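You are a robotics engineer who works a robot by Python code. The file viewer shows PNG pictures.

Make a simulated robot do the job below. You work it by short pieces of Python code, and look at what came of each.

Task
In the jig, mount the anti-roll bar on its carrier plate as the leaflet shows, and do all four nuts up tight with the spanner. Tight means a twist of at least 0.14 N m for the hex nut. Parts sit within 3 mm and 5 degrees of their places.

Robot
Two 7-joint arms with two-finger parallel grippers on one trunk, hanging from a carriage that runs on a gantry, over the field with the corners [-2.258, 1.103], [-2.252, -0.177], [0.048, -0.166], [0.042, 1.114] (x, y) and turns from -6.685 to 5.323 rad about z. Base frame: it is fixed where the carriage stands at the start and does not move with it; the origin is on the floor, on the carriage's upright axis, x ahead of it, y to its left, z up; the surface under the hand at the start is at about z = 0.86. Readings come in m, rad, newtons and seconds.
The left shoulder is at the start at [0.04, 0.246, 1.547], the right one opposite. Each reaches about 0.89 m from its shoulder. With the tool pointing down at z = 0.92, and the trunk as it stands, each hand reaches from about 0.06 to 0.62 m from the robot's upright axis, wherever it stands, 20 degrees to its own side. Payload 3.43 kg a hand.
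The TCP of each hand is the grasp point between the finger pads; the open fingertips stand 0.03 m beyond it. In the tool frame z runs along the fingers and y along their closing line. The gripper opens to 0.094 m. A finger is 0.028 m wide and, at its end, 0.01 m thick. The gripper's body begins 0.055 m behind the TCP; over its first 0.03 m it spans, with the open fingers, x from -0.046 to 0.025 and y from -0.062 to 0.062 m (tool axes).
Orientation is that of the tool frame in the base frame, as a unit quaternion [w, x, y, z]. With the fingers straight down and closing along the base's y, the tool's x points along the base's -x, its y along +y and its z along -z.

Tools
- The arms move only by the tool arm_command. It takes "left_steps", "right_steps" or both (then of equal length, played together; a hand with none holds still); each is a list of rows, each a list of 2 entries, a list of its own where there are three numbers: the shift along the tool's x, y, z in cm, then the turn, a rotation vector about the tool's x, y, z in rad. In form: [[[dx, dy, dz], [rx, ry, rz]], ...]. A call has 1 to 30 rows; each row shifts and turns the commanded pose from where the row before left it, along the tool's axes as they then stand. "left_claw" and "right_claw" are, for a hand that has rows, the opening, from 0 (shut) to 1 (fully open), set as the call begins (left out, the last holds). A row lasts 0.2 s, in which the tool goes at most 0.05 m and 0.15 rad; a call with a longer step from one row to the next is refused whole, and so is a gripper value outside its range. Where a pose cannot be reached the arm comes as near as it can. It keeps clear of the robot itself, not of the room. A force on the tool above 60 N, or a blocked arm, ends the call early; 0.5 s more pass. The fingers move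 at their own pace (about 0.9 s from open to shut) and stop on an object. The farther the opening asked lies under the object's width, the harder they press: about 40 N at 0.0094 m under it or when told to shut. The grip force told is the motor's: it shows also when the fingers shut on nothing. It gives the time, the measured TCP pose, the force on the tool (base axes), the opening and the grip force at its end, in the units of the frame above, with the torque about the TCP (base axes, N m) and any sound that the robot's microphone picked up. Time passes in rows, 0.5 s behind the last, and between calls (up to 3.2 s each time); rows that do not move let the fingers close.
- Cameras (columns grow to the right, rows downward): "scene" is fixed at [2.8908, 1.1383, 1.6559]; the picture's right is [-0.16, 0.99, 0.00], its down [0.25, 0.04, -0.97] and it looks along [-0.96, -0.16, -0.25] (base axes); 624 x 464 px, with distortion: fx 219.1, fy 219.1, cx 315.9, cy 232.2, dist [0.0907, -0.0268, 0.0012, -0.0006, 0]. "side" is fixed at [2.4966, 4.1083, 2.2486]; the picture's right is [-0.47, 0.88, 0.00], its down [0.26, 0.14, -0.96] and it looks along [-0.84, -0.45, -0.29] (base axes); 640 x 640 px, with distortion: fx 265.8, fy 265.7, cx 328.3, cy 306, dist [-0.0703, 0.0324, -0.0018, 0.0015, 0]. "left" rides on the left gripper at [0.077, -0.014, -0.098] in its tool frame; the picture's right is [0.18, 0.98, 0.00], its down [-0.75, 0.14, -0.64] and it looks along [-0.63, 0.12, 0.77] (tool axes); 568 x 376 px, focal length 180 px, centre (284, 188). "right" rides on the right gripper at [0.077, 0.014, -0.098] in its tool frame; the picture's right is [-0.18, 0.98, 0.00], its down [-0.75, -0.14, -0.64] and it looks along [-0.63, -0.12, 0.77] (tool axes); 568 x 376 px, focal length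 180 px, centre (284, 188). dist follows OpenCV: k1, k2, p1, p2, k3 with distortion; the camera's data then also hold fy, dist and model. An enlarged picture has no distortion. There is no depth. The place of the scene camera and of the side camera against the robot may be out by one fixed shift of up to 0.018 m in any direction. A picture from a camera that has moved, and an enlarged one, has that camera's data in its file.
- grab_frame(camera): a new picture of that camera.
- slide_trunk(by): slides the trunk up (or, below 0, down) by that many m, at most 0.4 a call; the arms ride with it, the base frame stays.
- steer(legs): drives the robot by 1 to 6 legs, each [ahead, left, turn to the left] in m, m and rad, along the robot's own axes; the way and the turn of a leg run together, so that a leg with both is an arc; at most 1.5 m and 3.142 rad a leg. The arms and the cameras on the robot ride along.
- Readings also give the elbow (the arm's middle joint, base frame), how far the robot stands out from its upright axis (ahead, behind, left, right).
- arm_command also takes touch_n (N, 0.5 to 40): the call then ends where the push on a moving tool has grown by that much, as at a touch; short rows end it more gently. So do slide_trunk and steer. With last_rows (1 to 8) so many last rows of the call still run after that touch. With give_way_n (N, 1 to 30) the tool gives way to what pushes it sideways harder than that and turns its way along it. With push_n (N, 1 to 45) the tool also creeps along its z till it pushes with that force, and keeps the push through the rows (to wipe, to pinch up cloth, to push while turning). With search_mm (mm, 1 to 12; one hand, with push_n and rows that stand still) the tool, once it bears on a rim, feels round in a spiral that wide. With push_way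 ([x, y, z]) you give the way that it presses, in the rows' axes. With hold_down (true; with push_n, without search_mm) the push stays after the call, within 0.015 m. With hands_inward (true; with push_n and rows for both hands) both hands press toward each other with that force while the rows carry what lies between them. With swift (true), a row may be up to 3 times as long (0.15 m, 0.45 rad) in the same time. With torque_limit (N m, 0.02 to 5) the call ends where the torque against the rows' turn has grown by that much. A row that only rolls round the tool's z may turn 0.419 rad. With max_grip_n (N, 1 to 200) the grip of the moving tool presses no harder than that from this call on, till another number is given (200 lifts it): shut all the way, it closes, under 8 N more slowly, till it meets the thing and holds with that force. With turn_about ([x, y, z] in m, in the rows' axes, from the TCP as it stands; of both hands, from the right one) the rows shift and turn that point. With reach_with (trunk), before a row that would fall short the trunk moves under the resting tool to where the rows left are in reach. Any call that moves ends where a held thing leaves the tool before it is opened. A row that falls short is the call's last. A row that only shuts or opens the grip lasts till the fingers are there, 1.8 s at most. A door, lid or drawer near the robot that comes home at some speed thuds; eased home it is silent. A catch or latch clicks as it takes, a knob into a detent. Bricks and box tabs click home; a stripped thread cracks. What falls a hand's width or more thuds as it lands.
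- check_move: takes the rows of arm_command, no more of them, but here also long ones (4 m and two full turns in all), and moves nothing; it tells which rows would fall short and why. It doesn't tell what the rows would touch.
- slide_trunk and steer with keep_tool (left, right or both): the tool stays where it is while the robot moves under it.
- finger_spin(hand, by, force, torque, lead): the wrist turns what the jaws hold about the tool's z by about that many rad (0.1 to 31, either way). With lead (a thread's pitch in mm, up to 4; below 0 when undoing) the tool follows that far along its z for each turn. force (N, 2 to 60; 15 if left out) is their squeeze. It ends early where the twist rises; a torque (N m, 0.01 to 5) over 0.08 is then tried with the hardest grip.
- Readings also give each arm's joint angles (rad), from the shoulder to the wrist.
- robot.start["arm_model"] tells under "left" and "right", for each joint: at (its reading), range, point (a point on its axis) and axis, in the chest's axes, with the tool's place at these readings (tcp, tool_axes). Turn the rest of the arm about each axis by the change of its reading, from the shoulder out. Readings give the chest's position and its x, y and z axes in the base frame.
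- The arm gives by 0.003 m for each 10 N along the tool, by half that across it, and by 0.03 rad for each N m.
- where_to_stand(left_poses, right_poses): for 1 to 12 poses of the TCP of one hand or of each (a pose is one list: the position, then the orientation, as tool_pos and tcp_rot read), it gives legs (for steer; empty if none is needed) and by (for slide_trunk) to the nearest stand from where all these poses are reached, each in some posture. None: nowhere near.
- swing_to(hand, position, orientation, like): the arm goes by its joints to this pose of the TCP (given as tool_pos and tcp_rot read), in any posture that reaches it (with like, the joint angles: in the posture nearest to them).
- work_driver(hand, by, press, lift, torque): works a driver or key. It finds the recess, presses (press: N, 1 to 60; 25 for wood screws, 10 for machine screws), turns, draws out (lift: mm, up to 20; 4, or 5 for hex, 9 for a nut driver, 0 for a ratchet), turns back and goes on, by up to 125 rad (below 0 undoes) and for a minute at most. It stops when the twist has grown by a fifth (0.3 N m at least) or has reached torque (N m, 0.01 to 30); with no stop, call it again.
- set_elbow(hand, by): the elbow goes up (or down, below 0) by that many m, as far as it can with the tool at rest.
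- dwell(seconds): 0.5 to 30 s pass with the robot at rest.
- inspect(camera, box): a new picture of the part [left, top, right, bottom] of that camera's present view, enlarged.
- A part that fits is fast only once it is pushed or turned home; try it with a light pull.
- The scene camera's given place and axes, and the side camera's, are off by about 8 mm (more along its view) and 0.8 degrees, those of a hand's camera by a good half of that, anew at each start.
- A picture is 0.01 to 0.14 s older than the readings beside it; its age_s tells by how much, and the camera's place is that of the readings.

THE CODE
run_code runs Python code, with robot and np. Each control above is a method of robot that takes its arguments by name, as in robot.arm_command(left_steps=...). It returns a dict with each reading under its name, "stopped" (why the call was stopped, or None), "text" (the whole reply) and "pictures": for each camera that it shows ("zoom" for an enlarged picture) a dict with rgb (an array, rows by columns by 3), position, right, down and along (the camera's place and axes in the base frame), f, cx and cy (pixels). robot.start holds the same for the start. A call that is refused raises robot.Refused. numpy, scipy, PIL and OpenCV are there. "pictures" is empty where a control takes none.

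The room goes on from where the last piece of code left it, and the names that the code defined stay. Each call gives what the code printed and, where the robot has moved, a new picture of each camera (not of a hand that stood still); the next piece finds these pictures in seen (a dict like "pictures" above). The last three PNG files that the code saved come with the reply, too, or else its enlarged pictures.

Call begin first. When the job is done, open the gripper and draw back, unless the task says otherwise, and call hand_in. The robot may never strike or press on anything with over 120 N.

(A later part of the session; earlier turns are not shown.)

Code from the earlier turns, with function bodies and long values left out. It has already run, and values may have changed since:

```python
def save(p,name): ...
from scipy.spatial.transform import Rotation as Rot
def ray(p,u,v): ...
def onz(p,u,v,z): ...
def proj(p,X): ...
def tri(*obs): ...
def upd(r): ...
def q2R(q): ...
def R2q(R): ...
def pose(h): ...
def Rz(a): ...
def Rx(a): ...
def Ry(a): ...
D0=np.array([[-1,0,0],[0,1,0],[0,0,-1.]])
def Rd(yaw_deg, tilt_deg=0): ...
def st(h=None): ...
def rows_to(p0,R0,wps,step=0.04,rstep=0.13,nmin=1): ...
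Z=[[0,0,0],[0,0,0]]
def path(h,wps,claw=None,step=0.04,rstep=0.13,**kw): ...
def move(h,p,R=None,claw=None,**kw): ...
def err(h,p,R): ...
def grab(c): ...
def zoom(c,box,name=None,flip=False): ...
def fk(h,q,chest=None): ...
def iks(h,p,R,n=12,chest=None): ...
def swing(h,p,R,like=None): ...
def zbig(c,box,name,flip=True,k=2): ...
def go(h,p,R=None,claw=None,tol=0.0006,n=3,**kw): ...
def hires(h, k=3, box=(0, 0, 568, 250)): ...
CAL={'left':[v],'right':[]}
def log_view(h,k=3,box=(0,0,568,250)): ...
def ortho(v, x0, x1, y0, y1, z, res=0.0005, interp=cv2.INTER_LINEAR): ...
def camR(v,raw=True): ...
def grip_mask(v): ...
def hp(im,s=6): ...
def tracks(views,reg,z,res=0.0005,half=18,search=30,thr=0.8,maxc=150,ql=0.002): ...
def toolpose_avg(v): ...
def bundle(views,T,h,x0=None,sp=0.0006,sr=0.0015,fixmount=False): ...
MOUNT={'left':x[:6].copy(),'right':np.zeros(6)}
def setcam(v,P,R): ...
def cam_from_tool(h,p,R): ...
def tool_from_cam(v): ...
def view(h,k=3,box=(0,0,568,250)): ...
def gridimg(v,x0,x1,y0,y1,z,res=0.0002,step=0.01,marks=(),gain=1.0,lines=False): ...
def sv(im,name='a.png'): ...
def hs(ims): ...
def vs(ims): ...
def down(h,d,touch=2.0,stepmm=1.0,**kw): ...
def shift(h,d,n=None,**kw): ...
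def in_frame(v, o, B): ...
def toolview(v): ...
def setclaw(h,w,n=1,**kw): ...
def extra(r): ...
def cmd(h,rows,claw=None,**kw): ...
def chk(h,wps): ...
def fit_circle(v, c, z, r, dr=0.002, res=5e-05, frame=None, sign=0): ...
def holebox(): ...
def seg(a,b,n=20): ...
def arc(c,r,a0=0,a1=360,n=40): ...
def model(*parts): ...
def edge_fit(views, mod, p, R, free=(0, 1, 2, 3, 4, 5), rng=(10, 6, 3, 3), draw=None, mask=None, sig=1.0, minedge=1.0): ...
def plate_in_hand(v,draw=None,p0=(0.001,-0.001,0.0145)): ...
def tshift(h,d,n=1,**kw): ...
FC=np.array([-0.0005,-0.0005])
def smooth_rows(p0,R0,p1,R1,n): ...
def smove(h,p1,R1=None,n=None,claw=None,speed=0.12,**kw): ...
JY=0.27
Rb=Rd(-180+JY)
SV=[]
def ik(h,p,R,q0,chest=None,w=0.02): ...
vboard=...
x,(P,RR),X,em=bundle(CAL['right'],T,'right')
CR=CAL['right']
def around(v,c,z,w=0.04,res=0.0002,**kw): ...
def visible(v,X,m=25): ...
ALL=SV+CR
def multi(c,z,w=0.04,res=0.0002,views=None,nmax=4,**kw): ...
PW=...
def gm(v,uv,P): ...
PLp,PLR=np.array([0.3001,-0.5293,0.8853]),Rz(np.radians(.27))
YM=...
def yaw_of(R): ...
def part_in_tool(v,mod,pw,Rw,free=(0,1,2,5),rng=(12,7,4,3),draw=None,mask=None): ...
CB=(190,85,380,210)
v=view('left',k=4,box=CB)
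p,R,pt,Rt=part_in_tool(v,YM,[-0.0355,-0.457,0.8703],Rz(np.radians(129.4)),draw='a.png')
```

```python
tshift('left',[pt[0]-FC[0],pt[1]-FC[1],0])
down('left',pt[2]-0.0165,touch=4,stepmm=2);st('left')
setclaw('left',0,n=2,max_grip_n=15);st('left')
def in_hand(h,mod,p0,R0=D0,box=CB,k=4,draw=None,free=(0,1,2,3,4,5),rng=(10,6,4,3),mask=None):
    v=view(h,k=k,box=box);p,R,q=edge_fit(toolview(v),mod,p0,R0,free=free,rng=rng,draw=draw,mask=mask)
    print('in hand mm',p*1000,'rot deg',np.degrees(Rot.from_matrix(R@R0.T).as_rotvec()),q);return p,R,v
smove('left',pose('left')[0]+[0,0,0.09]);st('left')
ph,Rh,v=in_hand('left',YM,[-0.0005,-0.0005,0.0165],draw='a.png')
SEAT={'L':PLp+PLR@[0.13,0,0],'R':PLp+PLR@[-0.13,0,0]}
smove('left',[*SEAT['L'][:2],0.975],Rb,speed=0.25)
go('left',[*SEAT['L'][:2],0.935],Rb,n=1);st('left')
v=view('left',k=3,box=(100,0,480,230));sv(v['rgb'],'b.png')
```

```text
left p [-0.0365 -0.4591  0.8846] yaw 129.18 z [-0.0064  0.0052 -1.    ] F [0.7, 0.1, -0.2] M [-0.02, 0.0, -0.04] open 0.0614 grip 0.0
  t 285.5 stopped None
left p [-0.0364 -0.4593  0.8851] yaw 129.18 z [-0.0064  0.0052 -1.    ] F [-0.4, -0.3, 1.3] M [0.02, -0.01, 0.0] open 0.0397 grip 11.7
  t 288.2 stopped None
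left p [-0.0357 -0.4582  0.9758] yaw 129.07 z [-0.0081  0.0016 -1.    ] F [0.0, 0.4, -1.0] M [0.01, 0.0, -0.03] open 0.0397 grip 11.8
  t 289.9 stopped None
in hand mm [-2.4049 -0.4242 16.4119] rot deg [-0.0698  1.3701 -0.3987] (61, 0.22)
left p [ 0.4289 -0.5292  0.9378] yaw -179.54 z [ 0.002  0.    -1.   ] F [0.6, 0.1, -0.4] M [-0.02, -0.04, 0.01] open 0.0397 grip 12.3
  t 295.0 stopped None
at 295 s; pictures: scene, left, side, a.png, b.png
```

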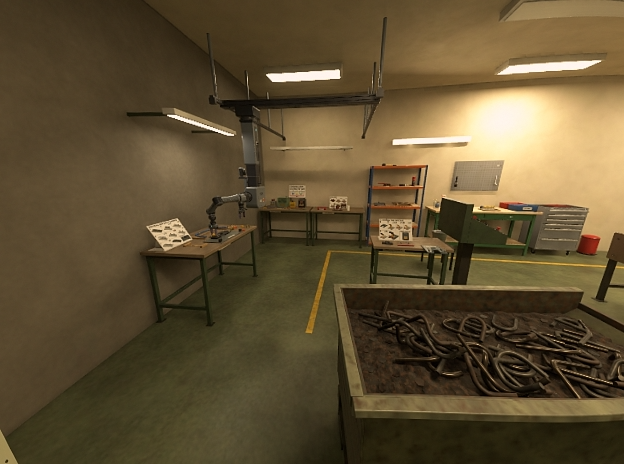

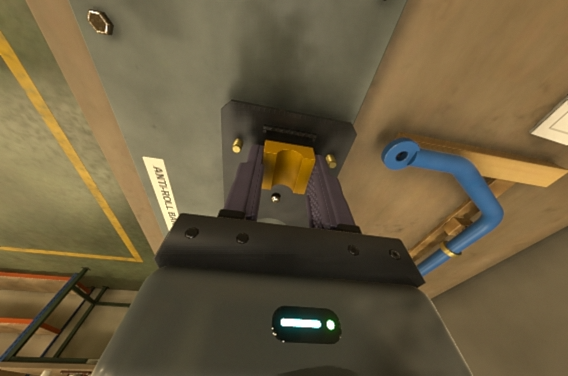

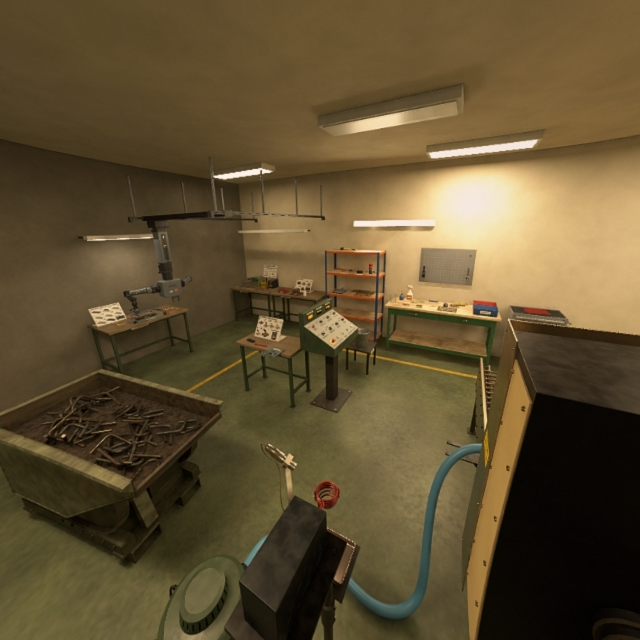

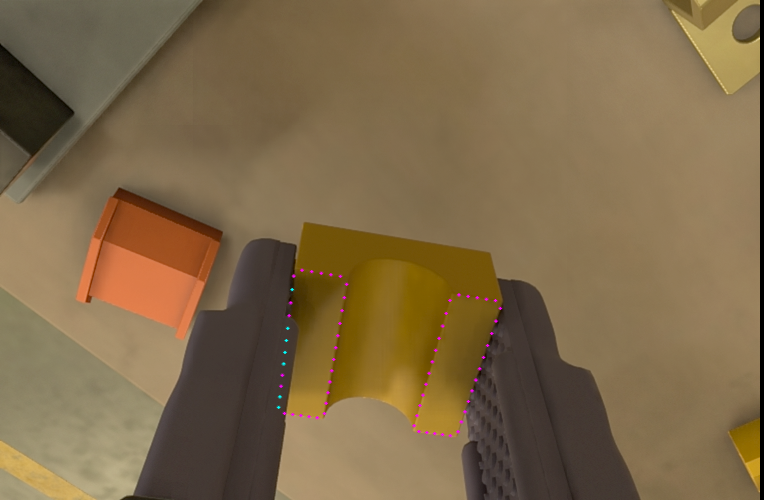

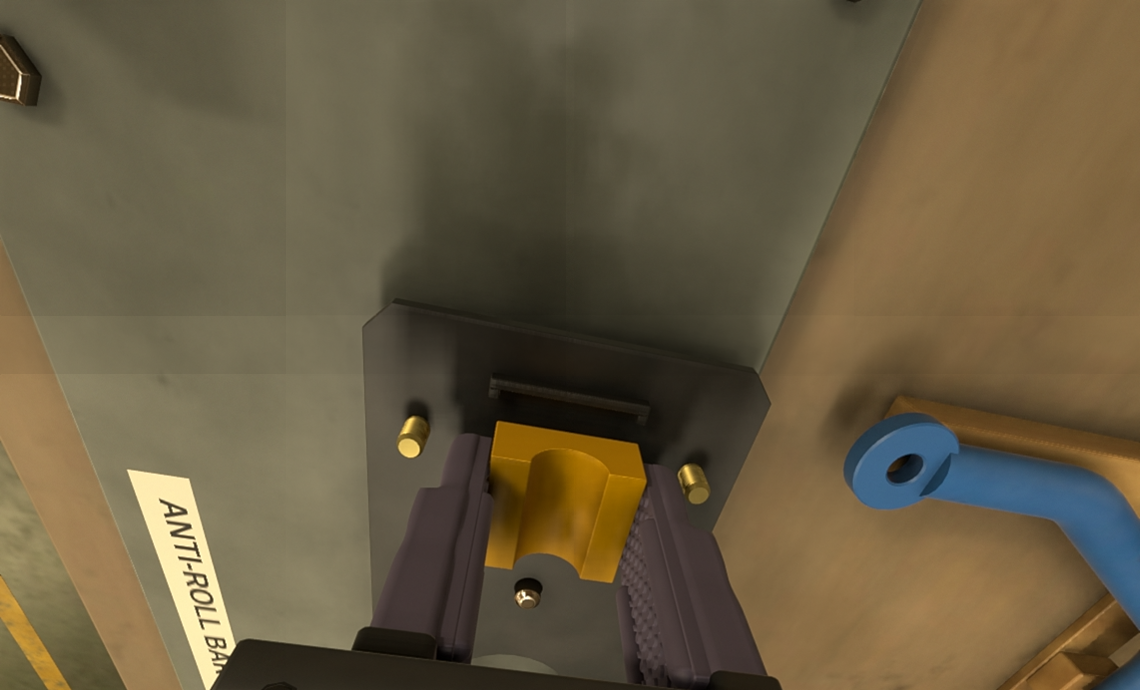

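```python
# stud top height from the earlier views
for sx,sy in((1,1),(1,-1),(-1,1),(-1,-1)):
    c=PLp+PLR@[sx*.13,sy*.044,0.014]
    vv=[w for w in [SV[0],SV[1],SV[3],CR[6],v] if visible(w,c) or w is v and sx>0]
    p,R,q=edge_fit(vv,arc([0,0,0],.0033),c,np.eye(3),free=(0,1,2),rng=(4,3,2));print(PLR.T@(p-PLp)*1000,q,len(vv))
sv(vs([hs([around(w,PLp+PLR@[sx*.13,sy*.044,0],0.8853+0.014,w=0.012,res=0.00006,step=0.002,marks=[(*(PLp+PLR@[sx*.13,sy*.044,0])[:2],0.004)]) for w,sx,sy in L_]) for L_ in([(SV[0],1,1),(v,1,1),(SV[0],1,-1),(v,1,-1)],[(SV[0],-1,1),(SV[1],-1,1),(SV[0],-1,-1),(SV[1],-1,-1)])]))
```

```text
[130.6173  44.0405  13.2848] (48, 0.48) 2
[130.8775 -44.0451  13.8738] (62, 0.58) 2
[-129.5305   43.8792   13.6458] (65, 0.51) 3
[-129.8882  -43.7819   13.7269] (89, 0.63) 3
at 295 s; pictures: a.png
```

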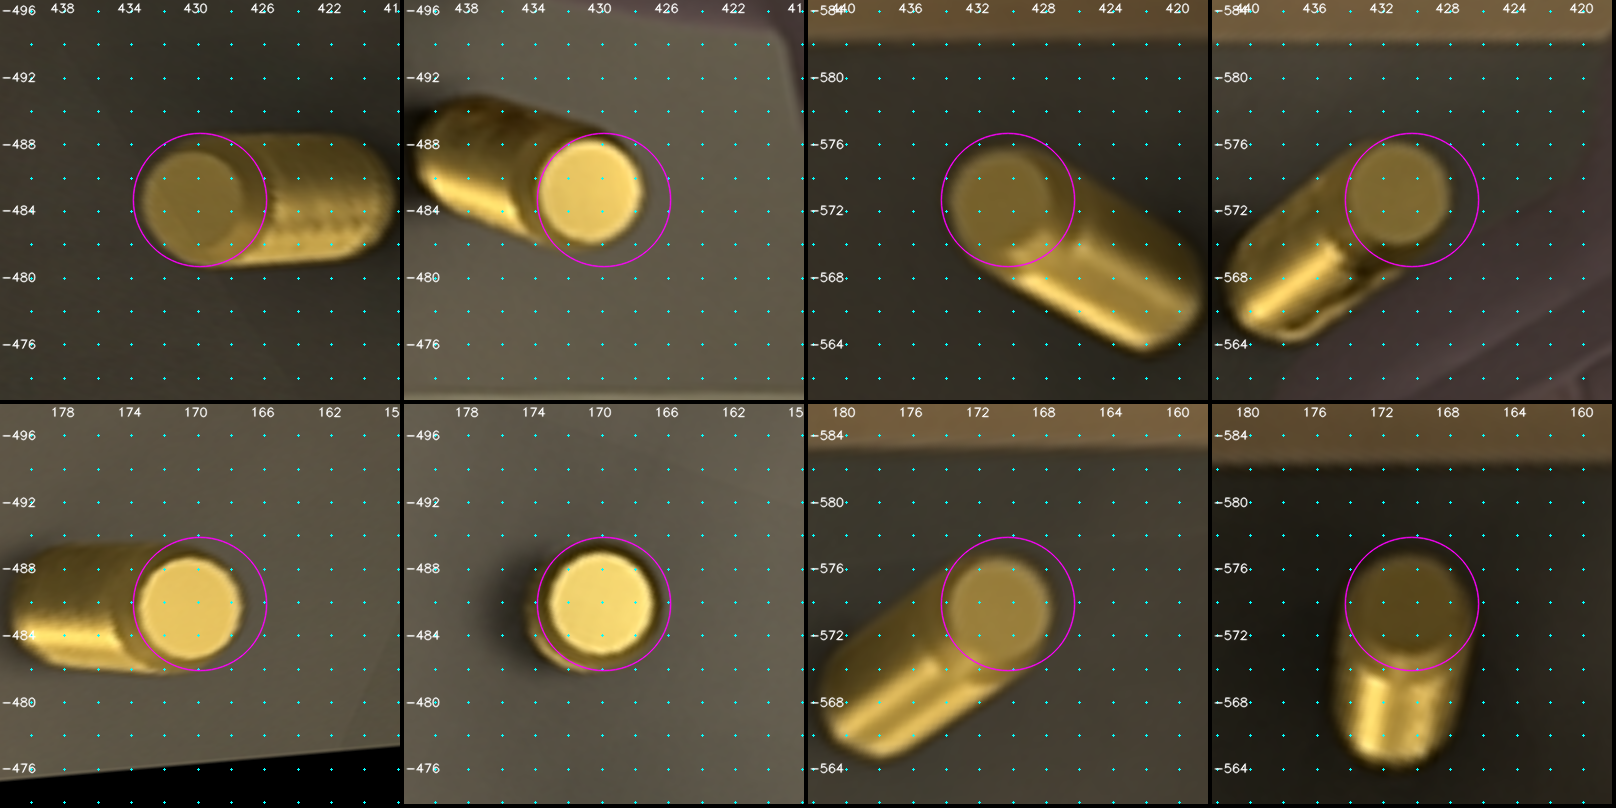

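```python
PLp=np.array([0.3003,-0.5292,0.8853])
SEAT={'L':PLp+PLR@[0.13,0,0],'R':PLp+PLR@[-0.13,0,0]};SG={'L':1,'R':-1}
def seat_model(s,studs=True):
    g=SG[s]
    parts=[seg([-g*.02,.06,0],[g*.026,.06,0],20),seg([-g*.02,-.06,0],[g*.026,-.06,0],20),seg([g*.035,-.05,-.005],[g*.035,.05,-.005],20)]
    if studs: parts+=[arc([0,y,.0138],.00305,n=24) for y in(.044,-.044)]
    return model(*parts)
def loc_seat(v,s,draw=None,studs=True,rng=(12,7,4,3),mask=None):
    # seat frame (plate top at the pocket's middle) in the tool frame
    p,R,q=edge_fit(v,seat_model(s,studs),SEAT[s],PLR,free=(0,1,2,5),rng=rng,draw=draw,mask=mask)
    tp,tR=tool_from_cam(v);print('seat err mm',(p-SEAT[s])*1000,'yaw %.2f'%yaw_of(R),q)
    return tR.T@(p-tp),tR.T@R
def align(h,ph,Rh,ps_,Rs,target,Rrel,doit=True,rot=True):
    # part (ph,Rh) and seat (ps_,Rs) in the tool frame; wanted: part at 'target' (seat frame) with rotation Rrel
    Rw=Rs@Rrel;dR=Rw@Rh.T;rv=Rot.from_matrix(dR).as_rotvec()
    cur=Rs.T@(ph-ps_);tg=np.array([cur[i] if t is None else t for i,t in enumerate(target)])
    print('part in seat frame mm',cur*1000,'rot needed deg (tool axes)',np.degrees(rv))
    if rot is False: rv=rv*0
    elif rot=='z': rv=rv*[0,0,1]
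    dR=Rot.from_rotvec(rv).as_matrix();d=ps_+Rs@tg-dR@ph
    if doit:
        rows=rows_to(np.zeros(3),np.eye(3),[(d,dR)],0.01,0.05);cmd(h,rows+[Z])
    return cur
YM2=model(*[seg([-.018,y,0],[.018,y,0],12) for y in(-.01,.01,.02,-.02)],*[seg([x,s*.0105,0],[x,s*.0195,0],5) for x in(-.018,.018) for s in(1,-1)],seg([-.018,-.02,-.02],[-.018,.02,-.02],20),seg([-.018,-.02,-.02],[-.018,-.02,0],8),seg([-.018,.02,-.02],[-.018,.02,0],8))
WB=(200,80,380,210)
ph,Rh,v=in_hand('left',YM2,ph,box=WB,k=5,draw='a.png')
R180=Rz(np.pi)
for i in range(3):
    ps_,Rs=loc_seat(v,'L',draw='b.png')
    pb=ph+Rh@[0,0,-0.02]
    cur=align('left',pb,Rh,ps_,Rs,[0,0,0.008],R180,doit=i<2,rot=True if i==0 else False)
    if i<2: v=view('left',k=5,box=WB)
```

```text
in hand mm [-2.4194 -0.379  16.6624] rot deg [ 0.2761 -0.4715 -0.2258] (101, 0.28)
seat err mm [ 0.3643 -0.5804 -0.1213] yaw 0.24 (108, 0.25)
part in seat frame mm [-4.0639 -0.2911 14.932 ] rot needed deg (tool axes) [-0.2935  0.3549  0.373 ]
seat err mm [ 0.882  -0.1776 -0.332 ] yaw 0.23 (104, 0.24)
part in seat frame mm [0.1766 0.2519 7.1937] rot needed deg (tool axes) [0.0261 0.089  0.2976]
seat err mm [ 0.7566 -0.5867 -0.3101] yaw 0.22 (104, 0.28)
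part in seat frame mm [-0.5566  0.1146  7.9658] rot needed deg (tool axes) [0.0798 0.1817 0.3131]
at 297 s; pictures: scene, left, side, a.png, b.png
```

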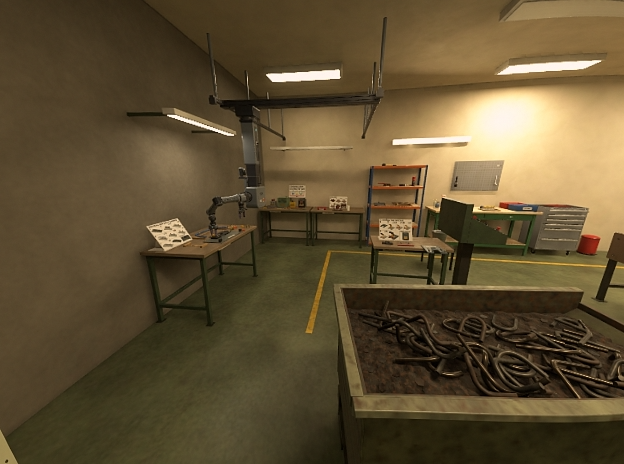

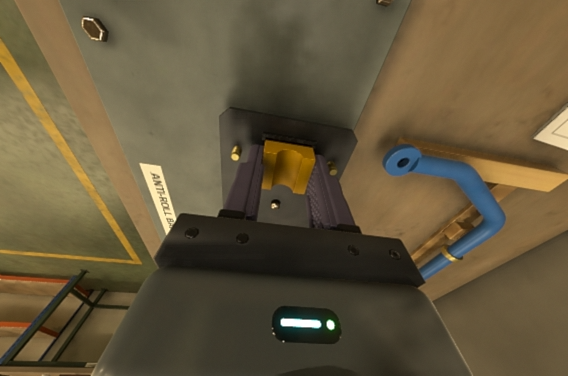

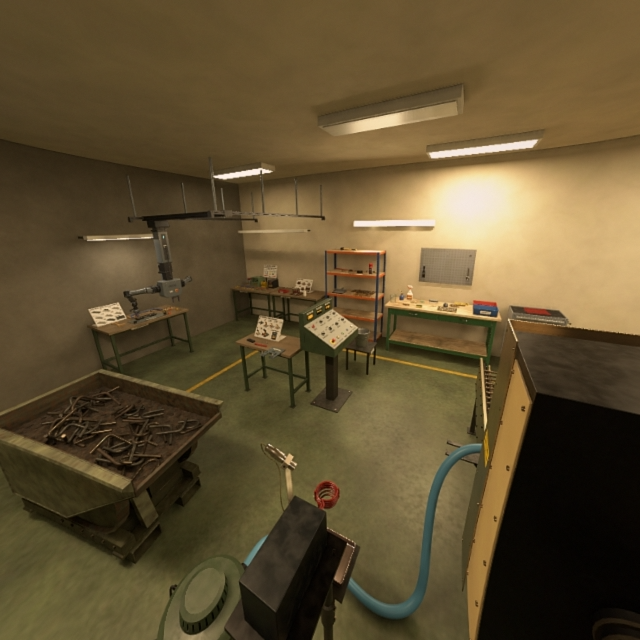

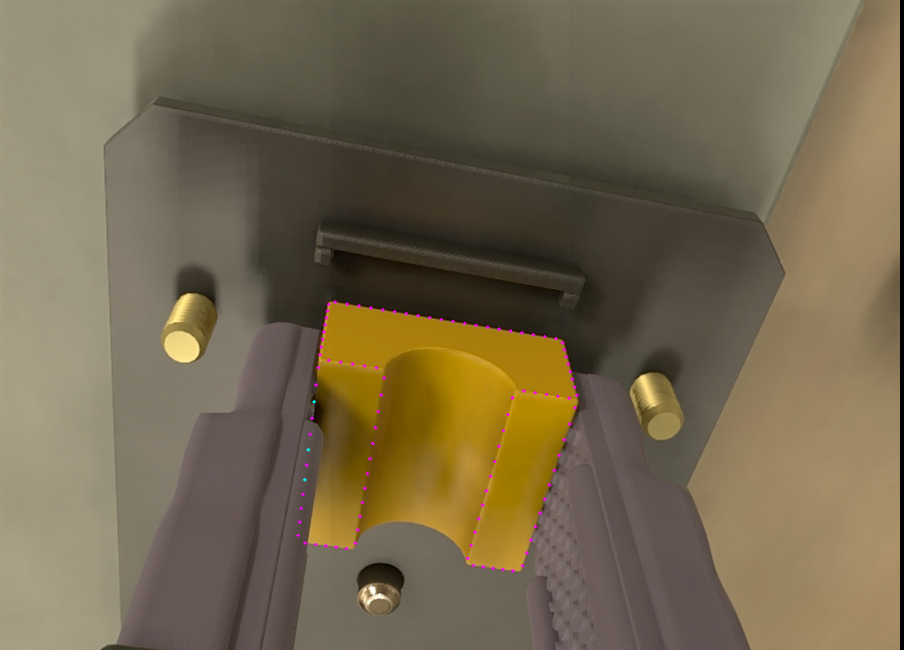

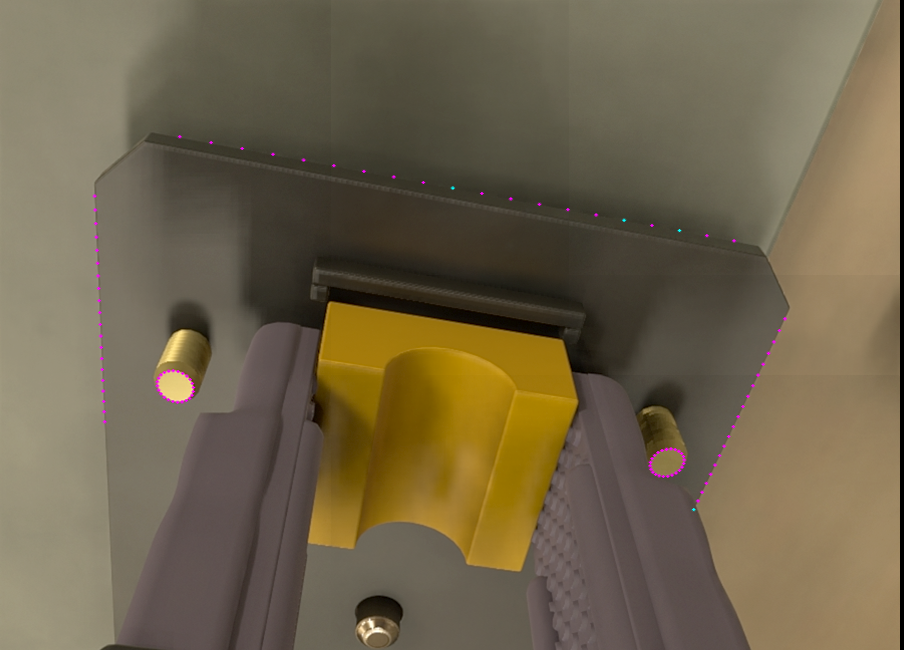

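```python
def servo_down(h,s,pb,Rh,Rrel,zs,box=WB,k=4,tol=0.0003,studs=True,mask=None,xy=(0,0)):
    for zt in zs:
        for i in range(4):
            v=view(h,k=k,box=box);ps_,Rs=loc_seat(v,s,studs=studs,mask=mask)
            cur=Rs.T@(pb-ps_)
            if i>0 and np.abs(cur[:2]-xy).max()<tol: print('  at',cur*1000);break
            align(h,pb,Rh,ps_,Rs,[xy[0],xy[1],zt if i==0 else None],Rrel,rot=False)
    return cur,v
cur,v=servo_down('left','L',pb,Rh,R180,[0.0058])
r=down('left',cur[2]+0.002,touch=3,stepmm=0.7);st('left')
ph2,Rh2,v=in_hand('left',YM2,ph,box=WB,k=5,draw='a.png');ps_,Rs=loc_seat(v,'L')
cur=align('left',ph2+Rh2@[0,0,-.02],Rh2,ps_,Rs,[0,0,0],R180,doit=False)
```

```text
seat err mm [ 0.7375 -0.5763 -0.3071] yaw 0.20 (106, 0.26)
part in seat frame mm [-0.5375  0.1039  7.9629] rot needed deg (tool axes) [0.0797 0.1816 0.3328]
seat err mm [ 1.0098 -1.0198 -0.0695] yaw 0.12 (99, 0.25)
part in seat frame mm [ 0.3896 -0.7403  5.725 ] rot needed deg (tool axes) [0.1151 0.1429 0.3829]
seat err mm [ 0.0458 -0.5204 -0.519 ] yaw 0.15 (102, 0.25)
part in seat frame mm [0.1857 0.5011 6.2736] rot needed deg (tool axes) [0.1012 0.1524 0.3659]
seat err mm [ 0.8689 -0.6712 -0.3936] yaw 0.18 (107, 0.26)
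part in seat frame mm [-0.9544  0.1613  5.9997] rot needed deg (tool axes) [0.1091 0.0927 0.293 ]
   >> stopped in row 6 (left hand): the force on the tool changed by as much as was asked; the commanded pose now lies on the row's line, as far along as the tool got
left p [ 0.4331 -0.5295  0.9253] yaw -179.77 z [ 0.008 -0.004 -1.   ] F [0.6, 0.3, 0.7] M [-0.03, -0.01, 0.02] open 0.0397 grip 11.6
  t 302.1 stopped stopped in row 6 (left hand): the force on the tool changed by as much as was asked; the commanded pose now lies on the row's line, as far along as the tool got
in hand mm [-2.4652 -0.3497 16.727 ] rot deg [ 0.1989 -0.5441 -0.2094] (102, 0.22)
seat err mm [ 0.4983 -0.3358 -0.3607] yaw 0.20 (98, 0.26)
part in seat frame mm [ 0.3402 -0.4435  3.7316] rot needed deg (tool axes) [0.0601 0.1226 0.269 ]
at 302 s; pictures: scene, left, side, a.png
```

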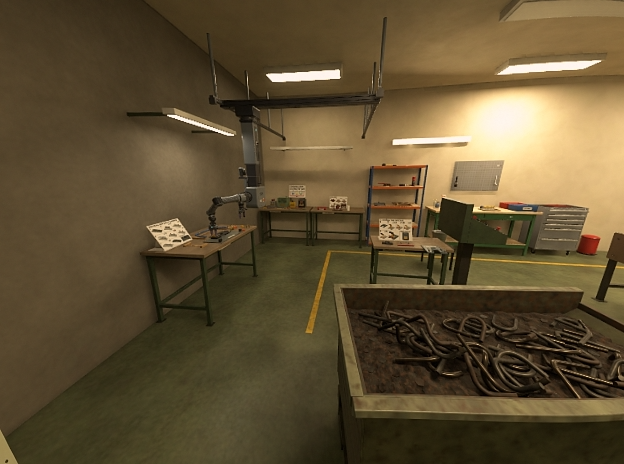

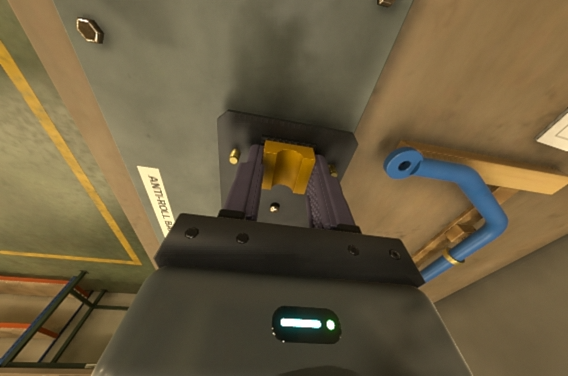

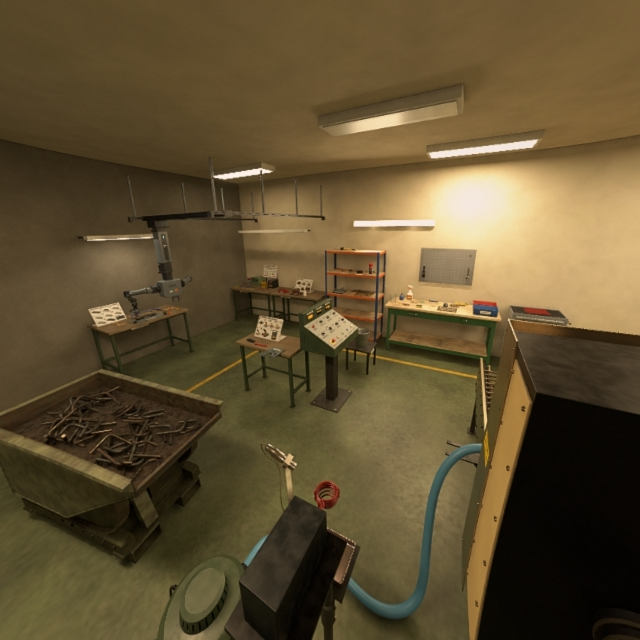

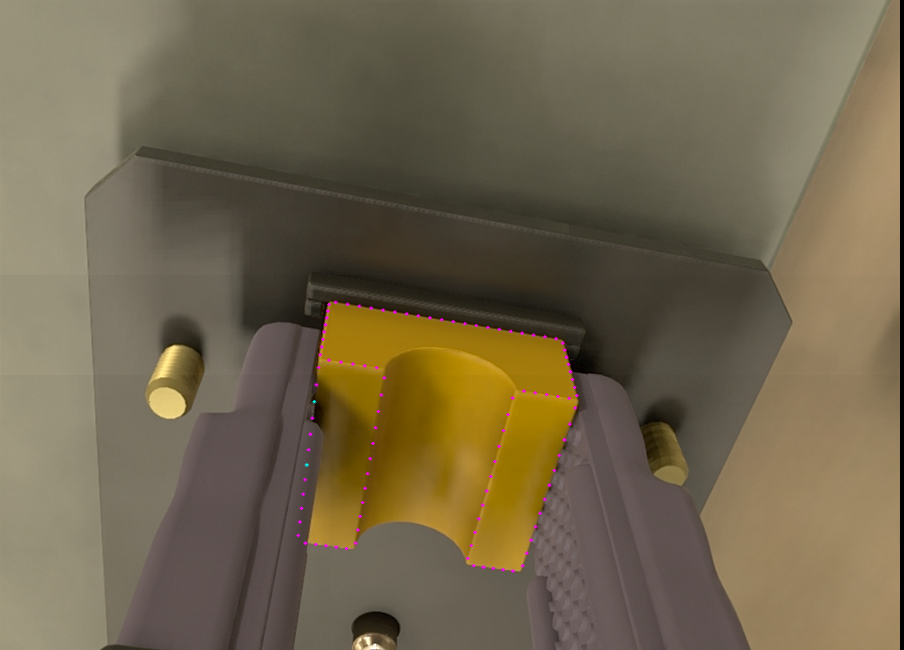

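```python
def where(h,s,mod,ph,off,Rrel,box=WB,draw='a.png',studs=True,mask=None):
    ph2,Rh2,v=in_hand(h,mod,ph,box=box,k=4,draw=draw);ps_,Rs=loc_seat(v,s,studs=studs,mask=mask)
    return align(h,ph2+Rh2@off,Rh2,ps_,Rs,[0,0,0],Rrel,doit=False)
for i in range(4):
    shift('left',[-cur[0],-cur[1],-0.0008],n=3);st('left')
    cur=where('left','L',YM2,ph,[0,0,-.02],R180)
    if cur[2]<0.003: break
```

```text
left p [ 0.4327 -0.5293  0.9252] yaw -179.66 z [ 0.012  -0.004  -0.9999] F [0.6, -0.6, 2.2] M [0.03, -0.11, -0.03] open 0.0397 grip 12.3
  t 303.0 stopped None
in hand mm [-2.3658 -0.4551 16.5859] rot deg [ 0.0438 -0.4671 -0.315 ] (101, 0.22)
seat err mm [ 0.4503 -0.2908 -0.6846] yaw 0.23 (100, 0.22)
part in seat frame mm [ 0.1876 -0.1606  3.7087] rot needed deg (tool axes) [ 0.1861 -0.2024  0.3929]
left p [ 0.4326 -0.5293  0.9252] yaw -179.89 z [ 0.008 -0.002 -1.   ] F [-1.2, 0.5, 2.9] M [0.04, -0.06, 0.02] open 0.0397 grip 12.3
  t 304.3 stopped None
in hand mm [-2.4068 -0.4653 16.6505] rot deg [ 0.0492 -0.5325 -0.304 ] (98, 0.23)
seat err mm [ 0.3378 -0.2008 -0.1329] yaw 0.21 (100, 0.24)
part in seat frame mm [-0.0174 -0.0806  3.6952] rot needed deg (tool axes) [0.0743 0.0855 0.2955]
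left p [ 0.4329 -0.5288  0.9259] yaw -179.89 z [ 0.01   -0.002  -0.9999] F [-0.7, 1.8, 7.5] M [0.05, -0.07, 0.05] open 0.0397 grip 12.2
  t 305.0 stopped None
in hand mm [-2.4316 -0.4936 16.4773] rot deg [ 0.1471 -0.1145 -0.1527] (99, 0.25)
seat err mm [ 0.4549 -0.0745  0.2354] yaw 0.14 (97, 0.25)
part in seat frame mm [ 0.0295 -0.0675  3.5853] rot needed deg (tool axes) [-0.0493 -0.4569  0.2106]
left p [ 0.4329 -0.5289  0.9257] yaw -179.89 z [ 0.008 -0.002 -1.   ] F [-1.6, 1.6, 7.9] M [0.04, -0.09, 0.03] open 0.0397 grip 11.9
  t 305.7 stopped None
in hand mm [-2.5444 -0.4676 16.4136] rot deg [-0.0467  0.3679 -0.1818] (101, 0.27)
seat err mm [ 0.4797 -0.0952  0.3288] yaw 0.18 (97, 0.23)
part in seat frame mm [ 0.0406 -0.2294  3.4063] rot needed deg (tool axes) [ 0.1435 -0.8898  0.1981]
at 306 s; pictures: scene, side, a.png
```

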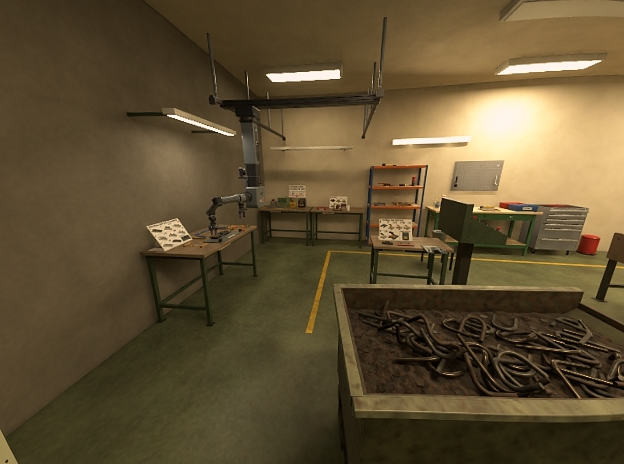

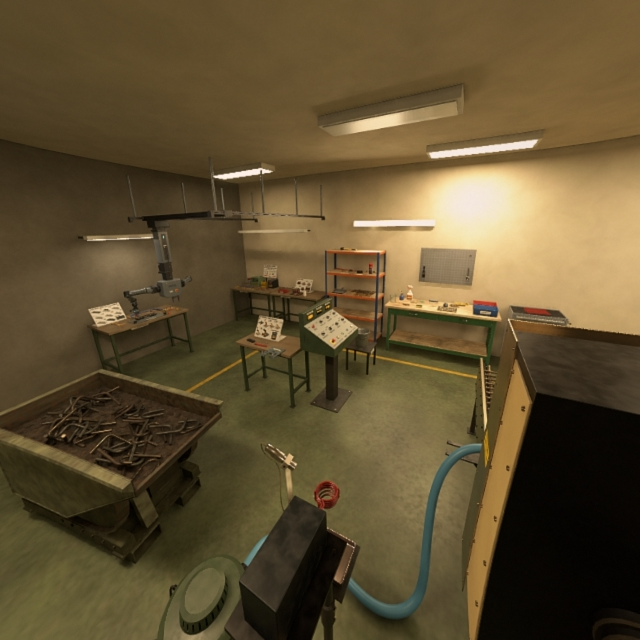

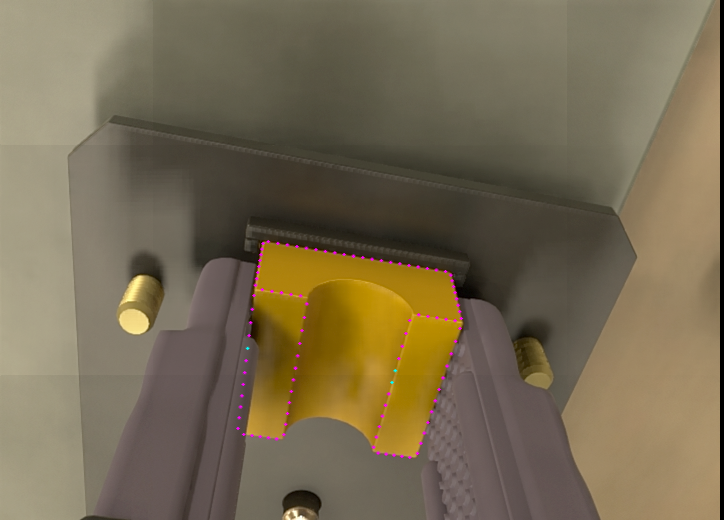

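```python
shift('left',[0,-0.0001,0.0016],n=2);st('left')
for i in range(5):
    shift('left',[-0.0004,0,-0.0002],n=2);st('left')
    cur=where('left','L',YM2,ph,[0,0,-.02],R180)
    if cur[2]<0.003: break
```

```text
left p [ 0.4329 -0.5289  0.9257] yaw -179.89 z [ 0.008 -0.002 -1.   ] F [-1.0, 0.4, 2.9] M [-0.01, -0.02, 0.01] open 0.0397 grip 12.3
  t 307.1 stopped None
left p [ 0.4328 -0.529   0.9256] yaw -179.77 z [ 0.012   0.     -0.9999] F [-0.8, 1.2, 6.3] M [0.04, -0.11, 0.0] open 0.0397 grip 11.2
  t 307.7 stopped None
in hand mm [-2.5046 -0.4757 16.324 ] rot deg [-0.0136  0.4223 -0.1727] (99, 0.3)
seat err mm [ 1.0961 -0.4603  0.0684] yaw 0.24 (99, 0.24)
part in seat frame mm [ 0.1505 -0.2619  3.4161] rot needed deg (tool axes) [ 0.1    -1.1383  0.1685]
left p [ 0.4327 -0.529   0.9256] yaw -179.89 z [ 0.014   0.     -0.9999] F [1.1, 0.7, 5.3] M [0.0, -0.11, 0.0] open 0.0397 grip 12.3
  t 308.2 stopped None
in hand mm [-2.5232 -0.4757 16.3541] rot deg [-0.1089  0.431  -0.1941] (98, 0.27)
seat err mm [ 0.4835 -0.2651  0.02  ] yaw 0.18 (99, 0.26)
part in seat frame mm [ 0.1221 -0.3745  3.3203] rot needed deg (tool axes) [ 0.1347 -1.2181  0.2018]
left p [ 0.4327 -0.5291  0.9256] yaw -179.89 z [ 0.014   0.     -0.9999] F [0.6, -0.3, 5.1] M [0.02, -0.15, -0.01] open 0.0397 grip 12.4
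  t 308.7 stopped None
in hand mm [-2.5038 -0.4884 16.3037] rot deg [ 0.011   0.4346 -0.138 ] (98, 0.36)
seat err mm [ 0.4956 -0.2733  0.0582] yaw 0.15 (99, 0.24)
part in seat frame mm [ 0.1053 -0.3578  3.3623] rot needed deg (tool axes) [ 0.0142 -1.2253  0.1758]
left p [ 0.4324 -0.5292  0.9255] yaw -179.77 z [ 0.016   0.     -0.9999] F [1.7, 0.6, 5.8] M [0.02, -0.16, 0.03] open 0.0397 grip 11.8
  t 309.2 stopped None
in hand mm [-2.5728 -0.467  16.4312] rot deg [-0.1337  0.411  -0.1863] (100, 0.26)
seat err mm [ 0.4811  0.0048 -0.191 ] yaw 0.20 (99, 0.25)
part in seat frame mm [-0.1253 -0.5439  3.2167] rot needed deg (tool axes) [ 0.1147 -1.3271  0.2336]
left p [ 0.4314 -0.5287  0.9229] yaw -179.77 z [ 0.01   -0.006  -0.9999] F [3.2, 0.1, 0.0] M [0.01, -0.08, -0.03] open 0.0397 grip 12.1
  t 310.7 stopped None
in hand mm [-3.1255 -0.3207 17.2328] rot deg [-0.6534 -0.081  -0.4635] (100, 0.57)
seat err mm [ 0.4266 -0.4485  0.0089] yaw 0.23 (97, 0.22)
part in seat frame mm [-1.8613 -0.7877  0.1704] rot needed deg (tool axes) [ 1.0392 -0.5501  0.4122]
at 311 s; pictures: scene, side, a.png
```

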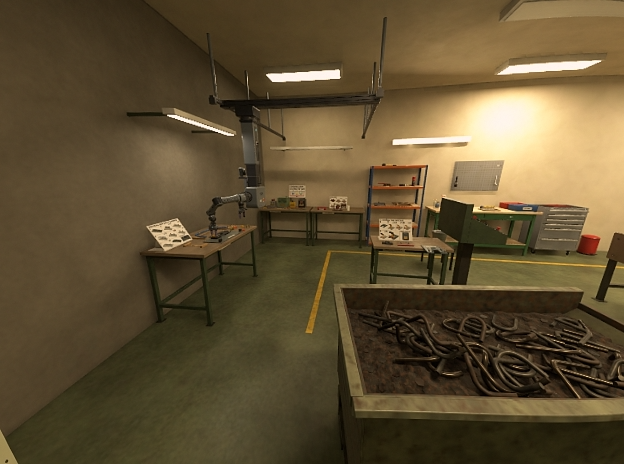

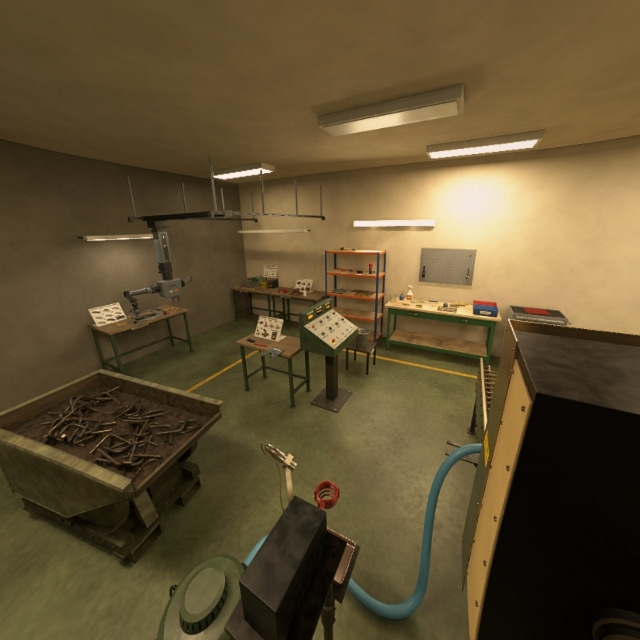

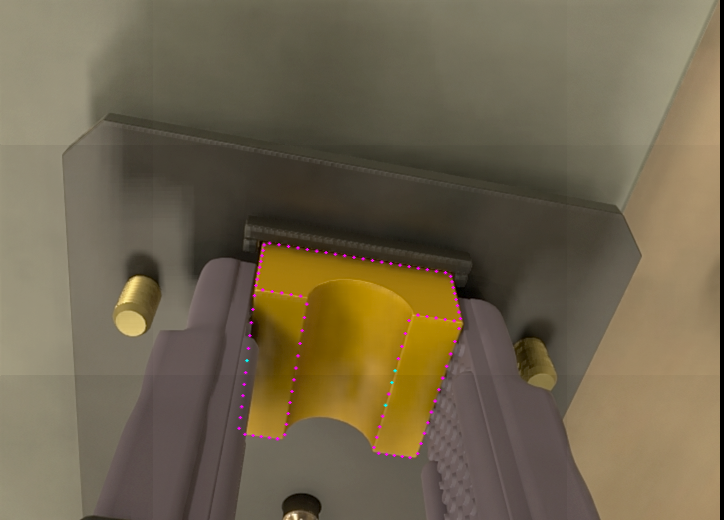

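```python
shift('left',[0.0004,0,-0.001],n=2);st('left')
r=down('left',0.003,touch=4,stepmm=0.5);st('left')
setclaw('left',0.05,n=2);st('left')
shift('left',[0,0,0.05],n=5)
move('left',[0.40,-0.54,0.98],Rb);upd(robot.dwell(seconds=.5))
v=view('left',k=5,box=(200,20,400,150))
p,R,q=edge_fit(v,YM,SEAT['L']+[0,0,.02],PLR,rng=(10,6,4,3),draw='a.png');ps_,Rs=loc_seat(v,'L',draw='b.png');tp,tR=tool_from_cam(v)
print('bush top in seat frame',Rs.T@(tR.T@(p-tp)-ps_)*1000,np.degrees(Rot.from_matrix(Rs.T@tR.T@R).as_rotvec()),q)
```

```text
left p [ 0.4308 -0.5296  0.9211] yaw -179.89 z [ 0.012  -0.004  -0.9999] F [2.0, 0.0, 0.2] M [-0.07, -0.09, 0.0] open 0.0397 grip 12.0
  t 311.6 stopped None
   >> stopped in row 5 (left hand): the force on the tool changed by as much as was asked; the commanded pose now lies on the row's line, as far along as the tool got
left p [ 0.4324 -0.5284  0.9221] yaw -179.89 z [ 0.012  -0.004  -0.9999] F [2.1, 0.6, 0.1] M [0.02, -0.07, 0.01] open 0.0397 grip 12.1
  t 313.1 stopped stopped in row 5 (left hand): the force on the tool changed by as much as was asked; the commanded pose now lies on the row's line, as far along as the tool got
left p [ 0.4302 -0.529   0.9206] yaw -179.89 z [ 0.012  -0.004  -0.9999] F [-0.7, -0.3, 0.0] M [0.01, -0.04, 0.02] open 0.0499 grip 0.0
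  t 314.1 stopped None
seat err mm [ 0.4858  0.1164 -0.9612] yaw 0.22 (96, 0.29)
bush top in seat frame [-0.461   0.3779 19.6407] [-0.3773 -0.9809  0.1195] (68, 0.22)
at 317 s; pictures: scene, left, side, a.png, b.png
```

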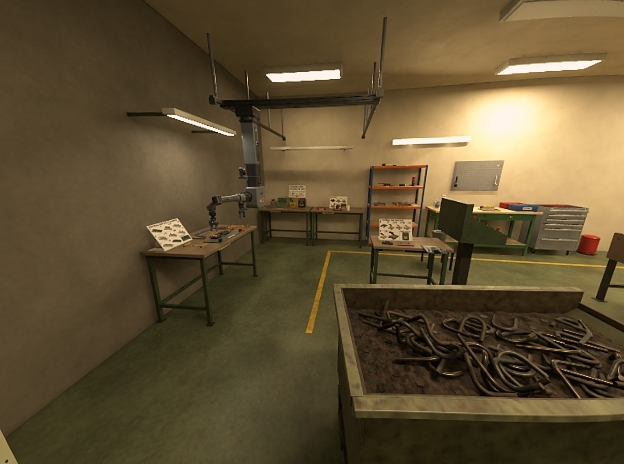

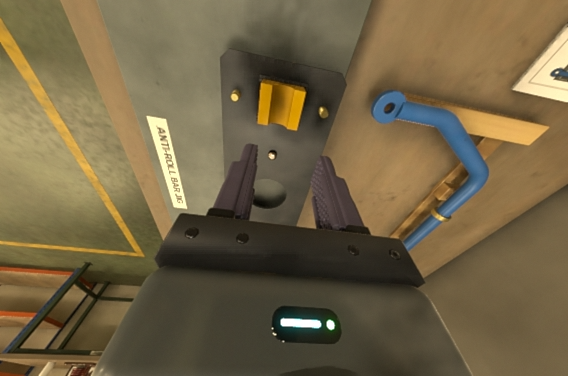

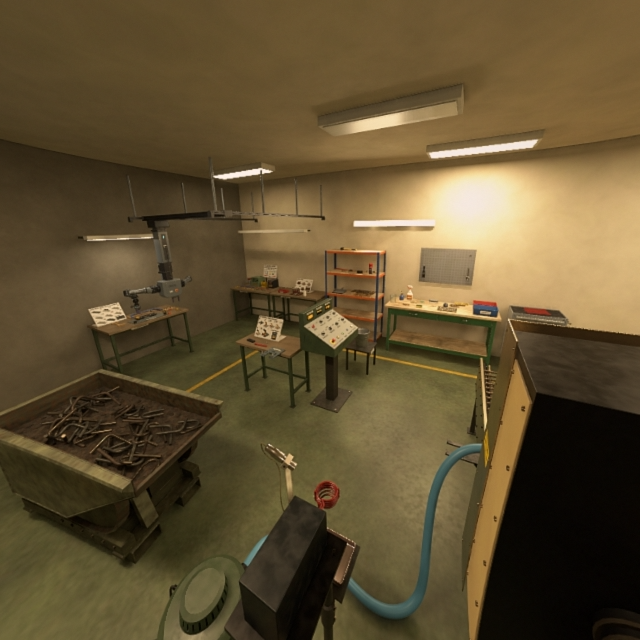

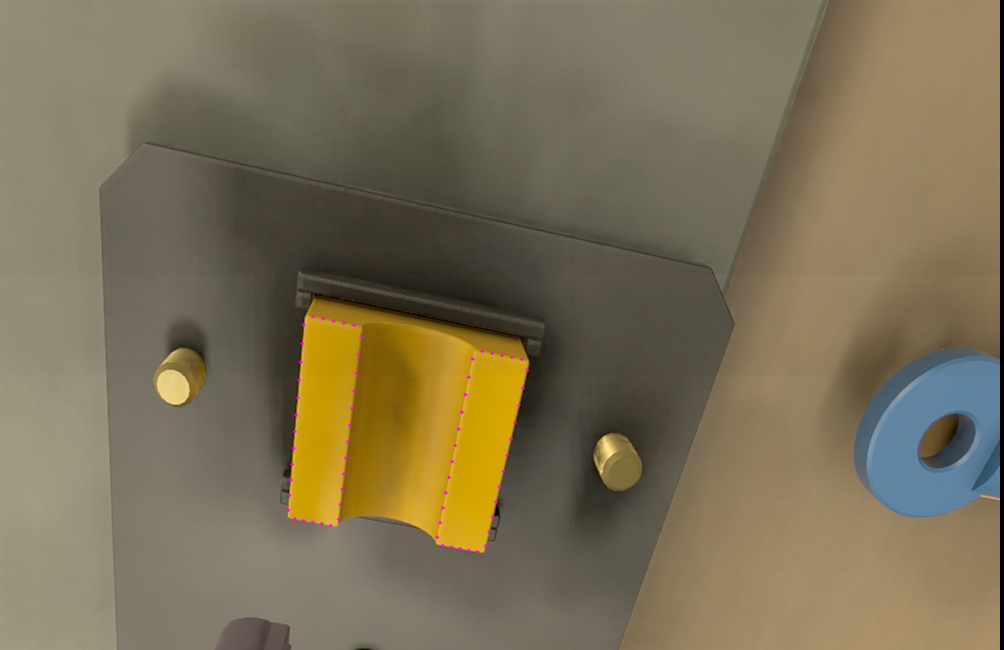

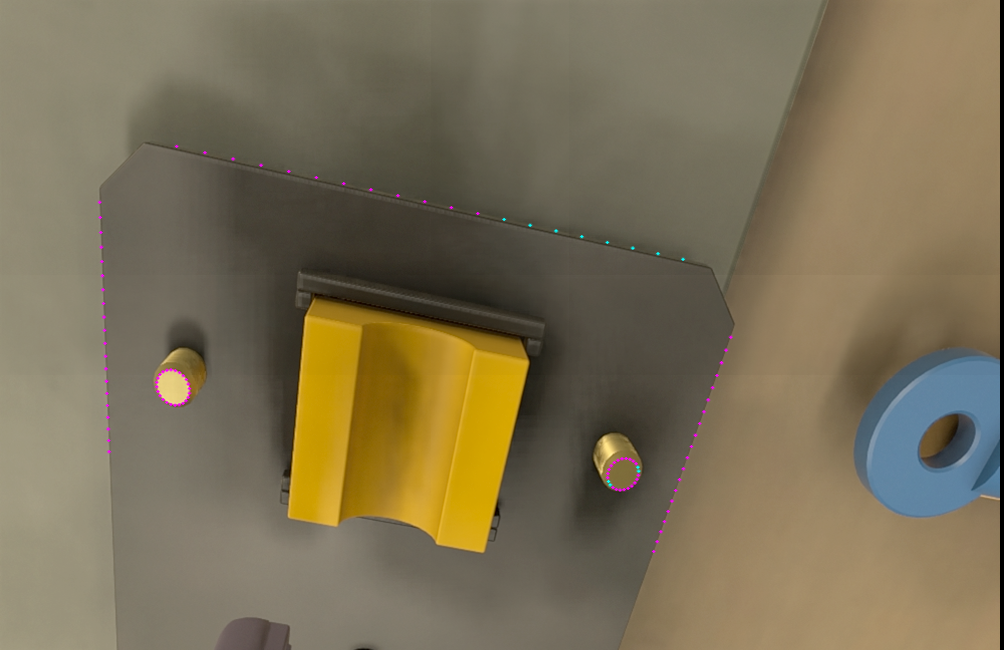

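```python
move('left',[0.50,-0.52,1.03],Rb)
WBR=(195,75,385,205)
cB=[-0.242,-0.5096];Rg=Rd(-95.6)
print(chk('right',[([*cB,0.885],Rg),([*cB,0.98],Rg),([*SEAT['R'][:2],0.98],Rd(JY)),([*SEAT['R'][:2],0.915],Rd(JY))]))
move('right',[*cB,0.96],Rg,claw=0.66);go('right',[*cB,0.915],Rg,n=1);st('right')
v=view('right',k=4,box=WBR);p,R,pt,Rt=part_in_tool(v,YM,[*cB,0.8702],Rz(np.radians(-95.6)),draw='a.png')
tshift('right',[pt[0],pt[1],0])
down('right',pt[2]-0.0165,touch=4,stepmm=2);st('right')
setclaw('right',0,n=2,max_grip_n=15);st('right')
smove('right',pose('right')[0]+[0,0,0.09]);st('right')
ph,Rh,v=in_hand('right',YM2,[0,0,0.0165],box=WBR,draw='b.png',rng=(16,10,6,4,3))
```

```text
every row is in reach
right p [-0.2427 -0.5087  0.9165] yaw -95.43 z [-0.0042  0.0016 -1.    ] F [-0.3, -0.8, 0.5] M [0.0, -0.02, 0.01] open 0.0618 grip 0.1
  t 320.0 stopped None
world [-0.2425 -0.5101  0.8703] yaw -95.58 | in tool mm [-1.2456 -0.2637 45.7131] rot [-0.2094 -0.0112  0.0436] (68, 0.22)
right p [-0.2426 -0.5081  0.8854] yaw -95.43 z [-0.0042  0.0016 -1.    ] F [0.0, -0.2, 1.1] M [0.02, 0.01, 0.0] open 0.0618 grip 0.1
  t 324.1 stopped None
right p [-0.243  -0.5083  0.8854] yaw -95.43 z [ 0.  0. -1.] F [-0.5, 0.8, -0.6] M [0.02, -0.01, 0.01] open 0.0397 grip 12.1
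  t 326.8 stopped None
right p [-0.243  -0.5081  0.9772] yaw -95.91 z [ 0.001  -0.0071 -1.    ] F [-0.7, -0.9, 0.6] M [0.0, -0.04, 0.01] open 0.0397 grip 12.4
  t 328.5 stopped None
in hand mm [-1.2375 -0.1541 16.5512] rot deg [-0.8793 -1.7985 -0.1436] (95, 0.38)
at 329 s; pictures: scene, right, left, side, a.png, b.png
```

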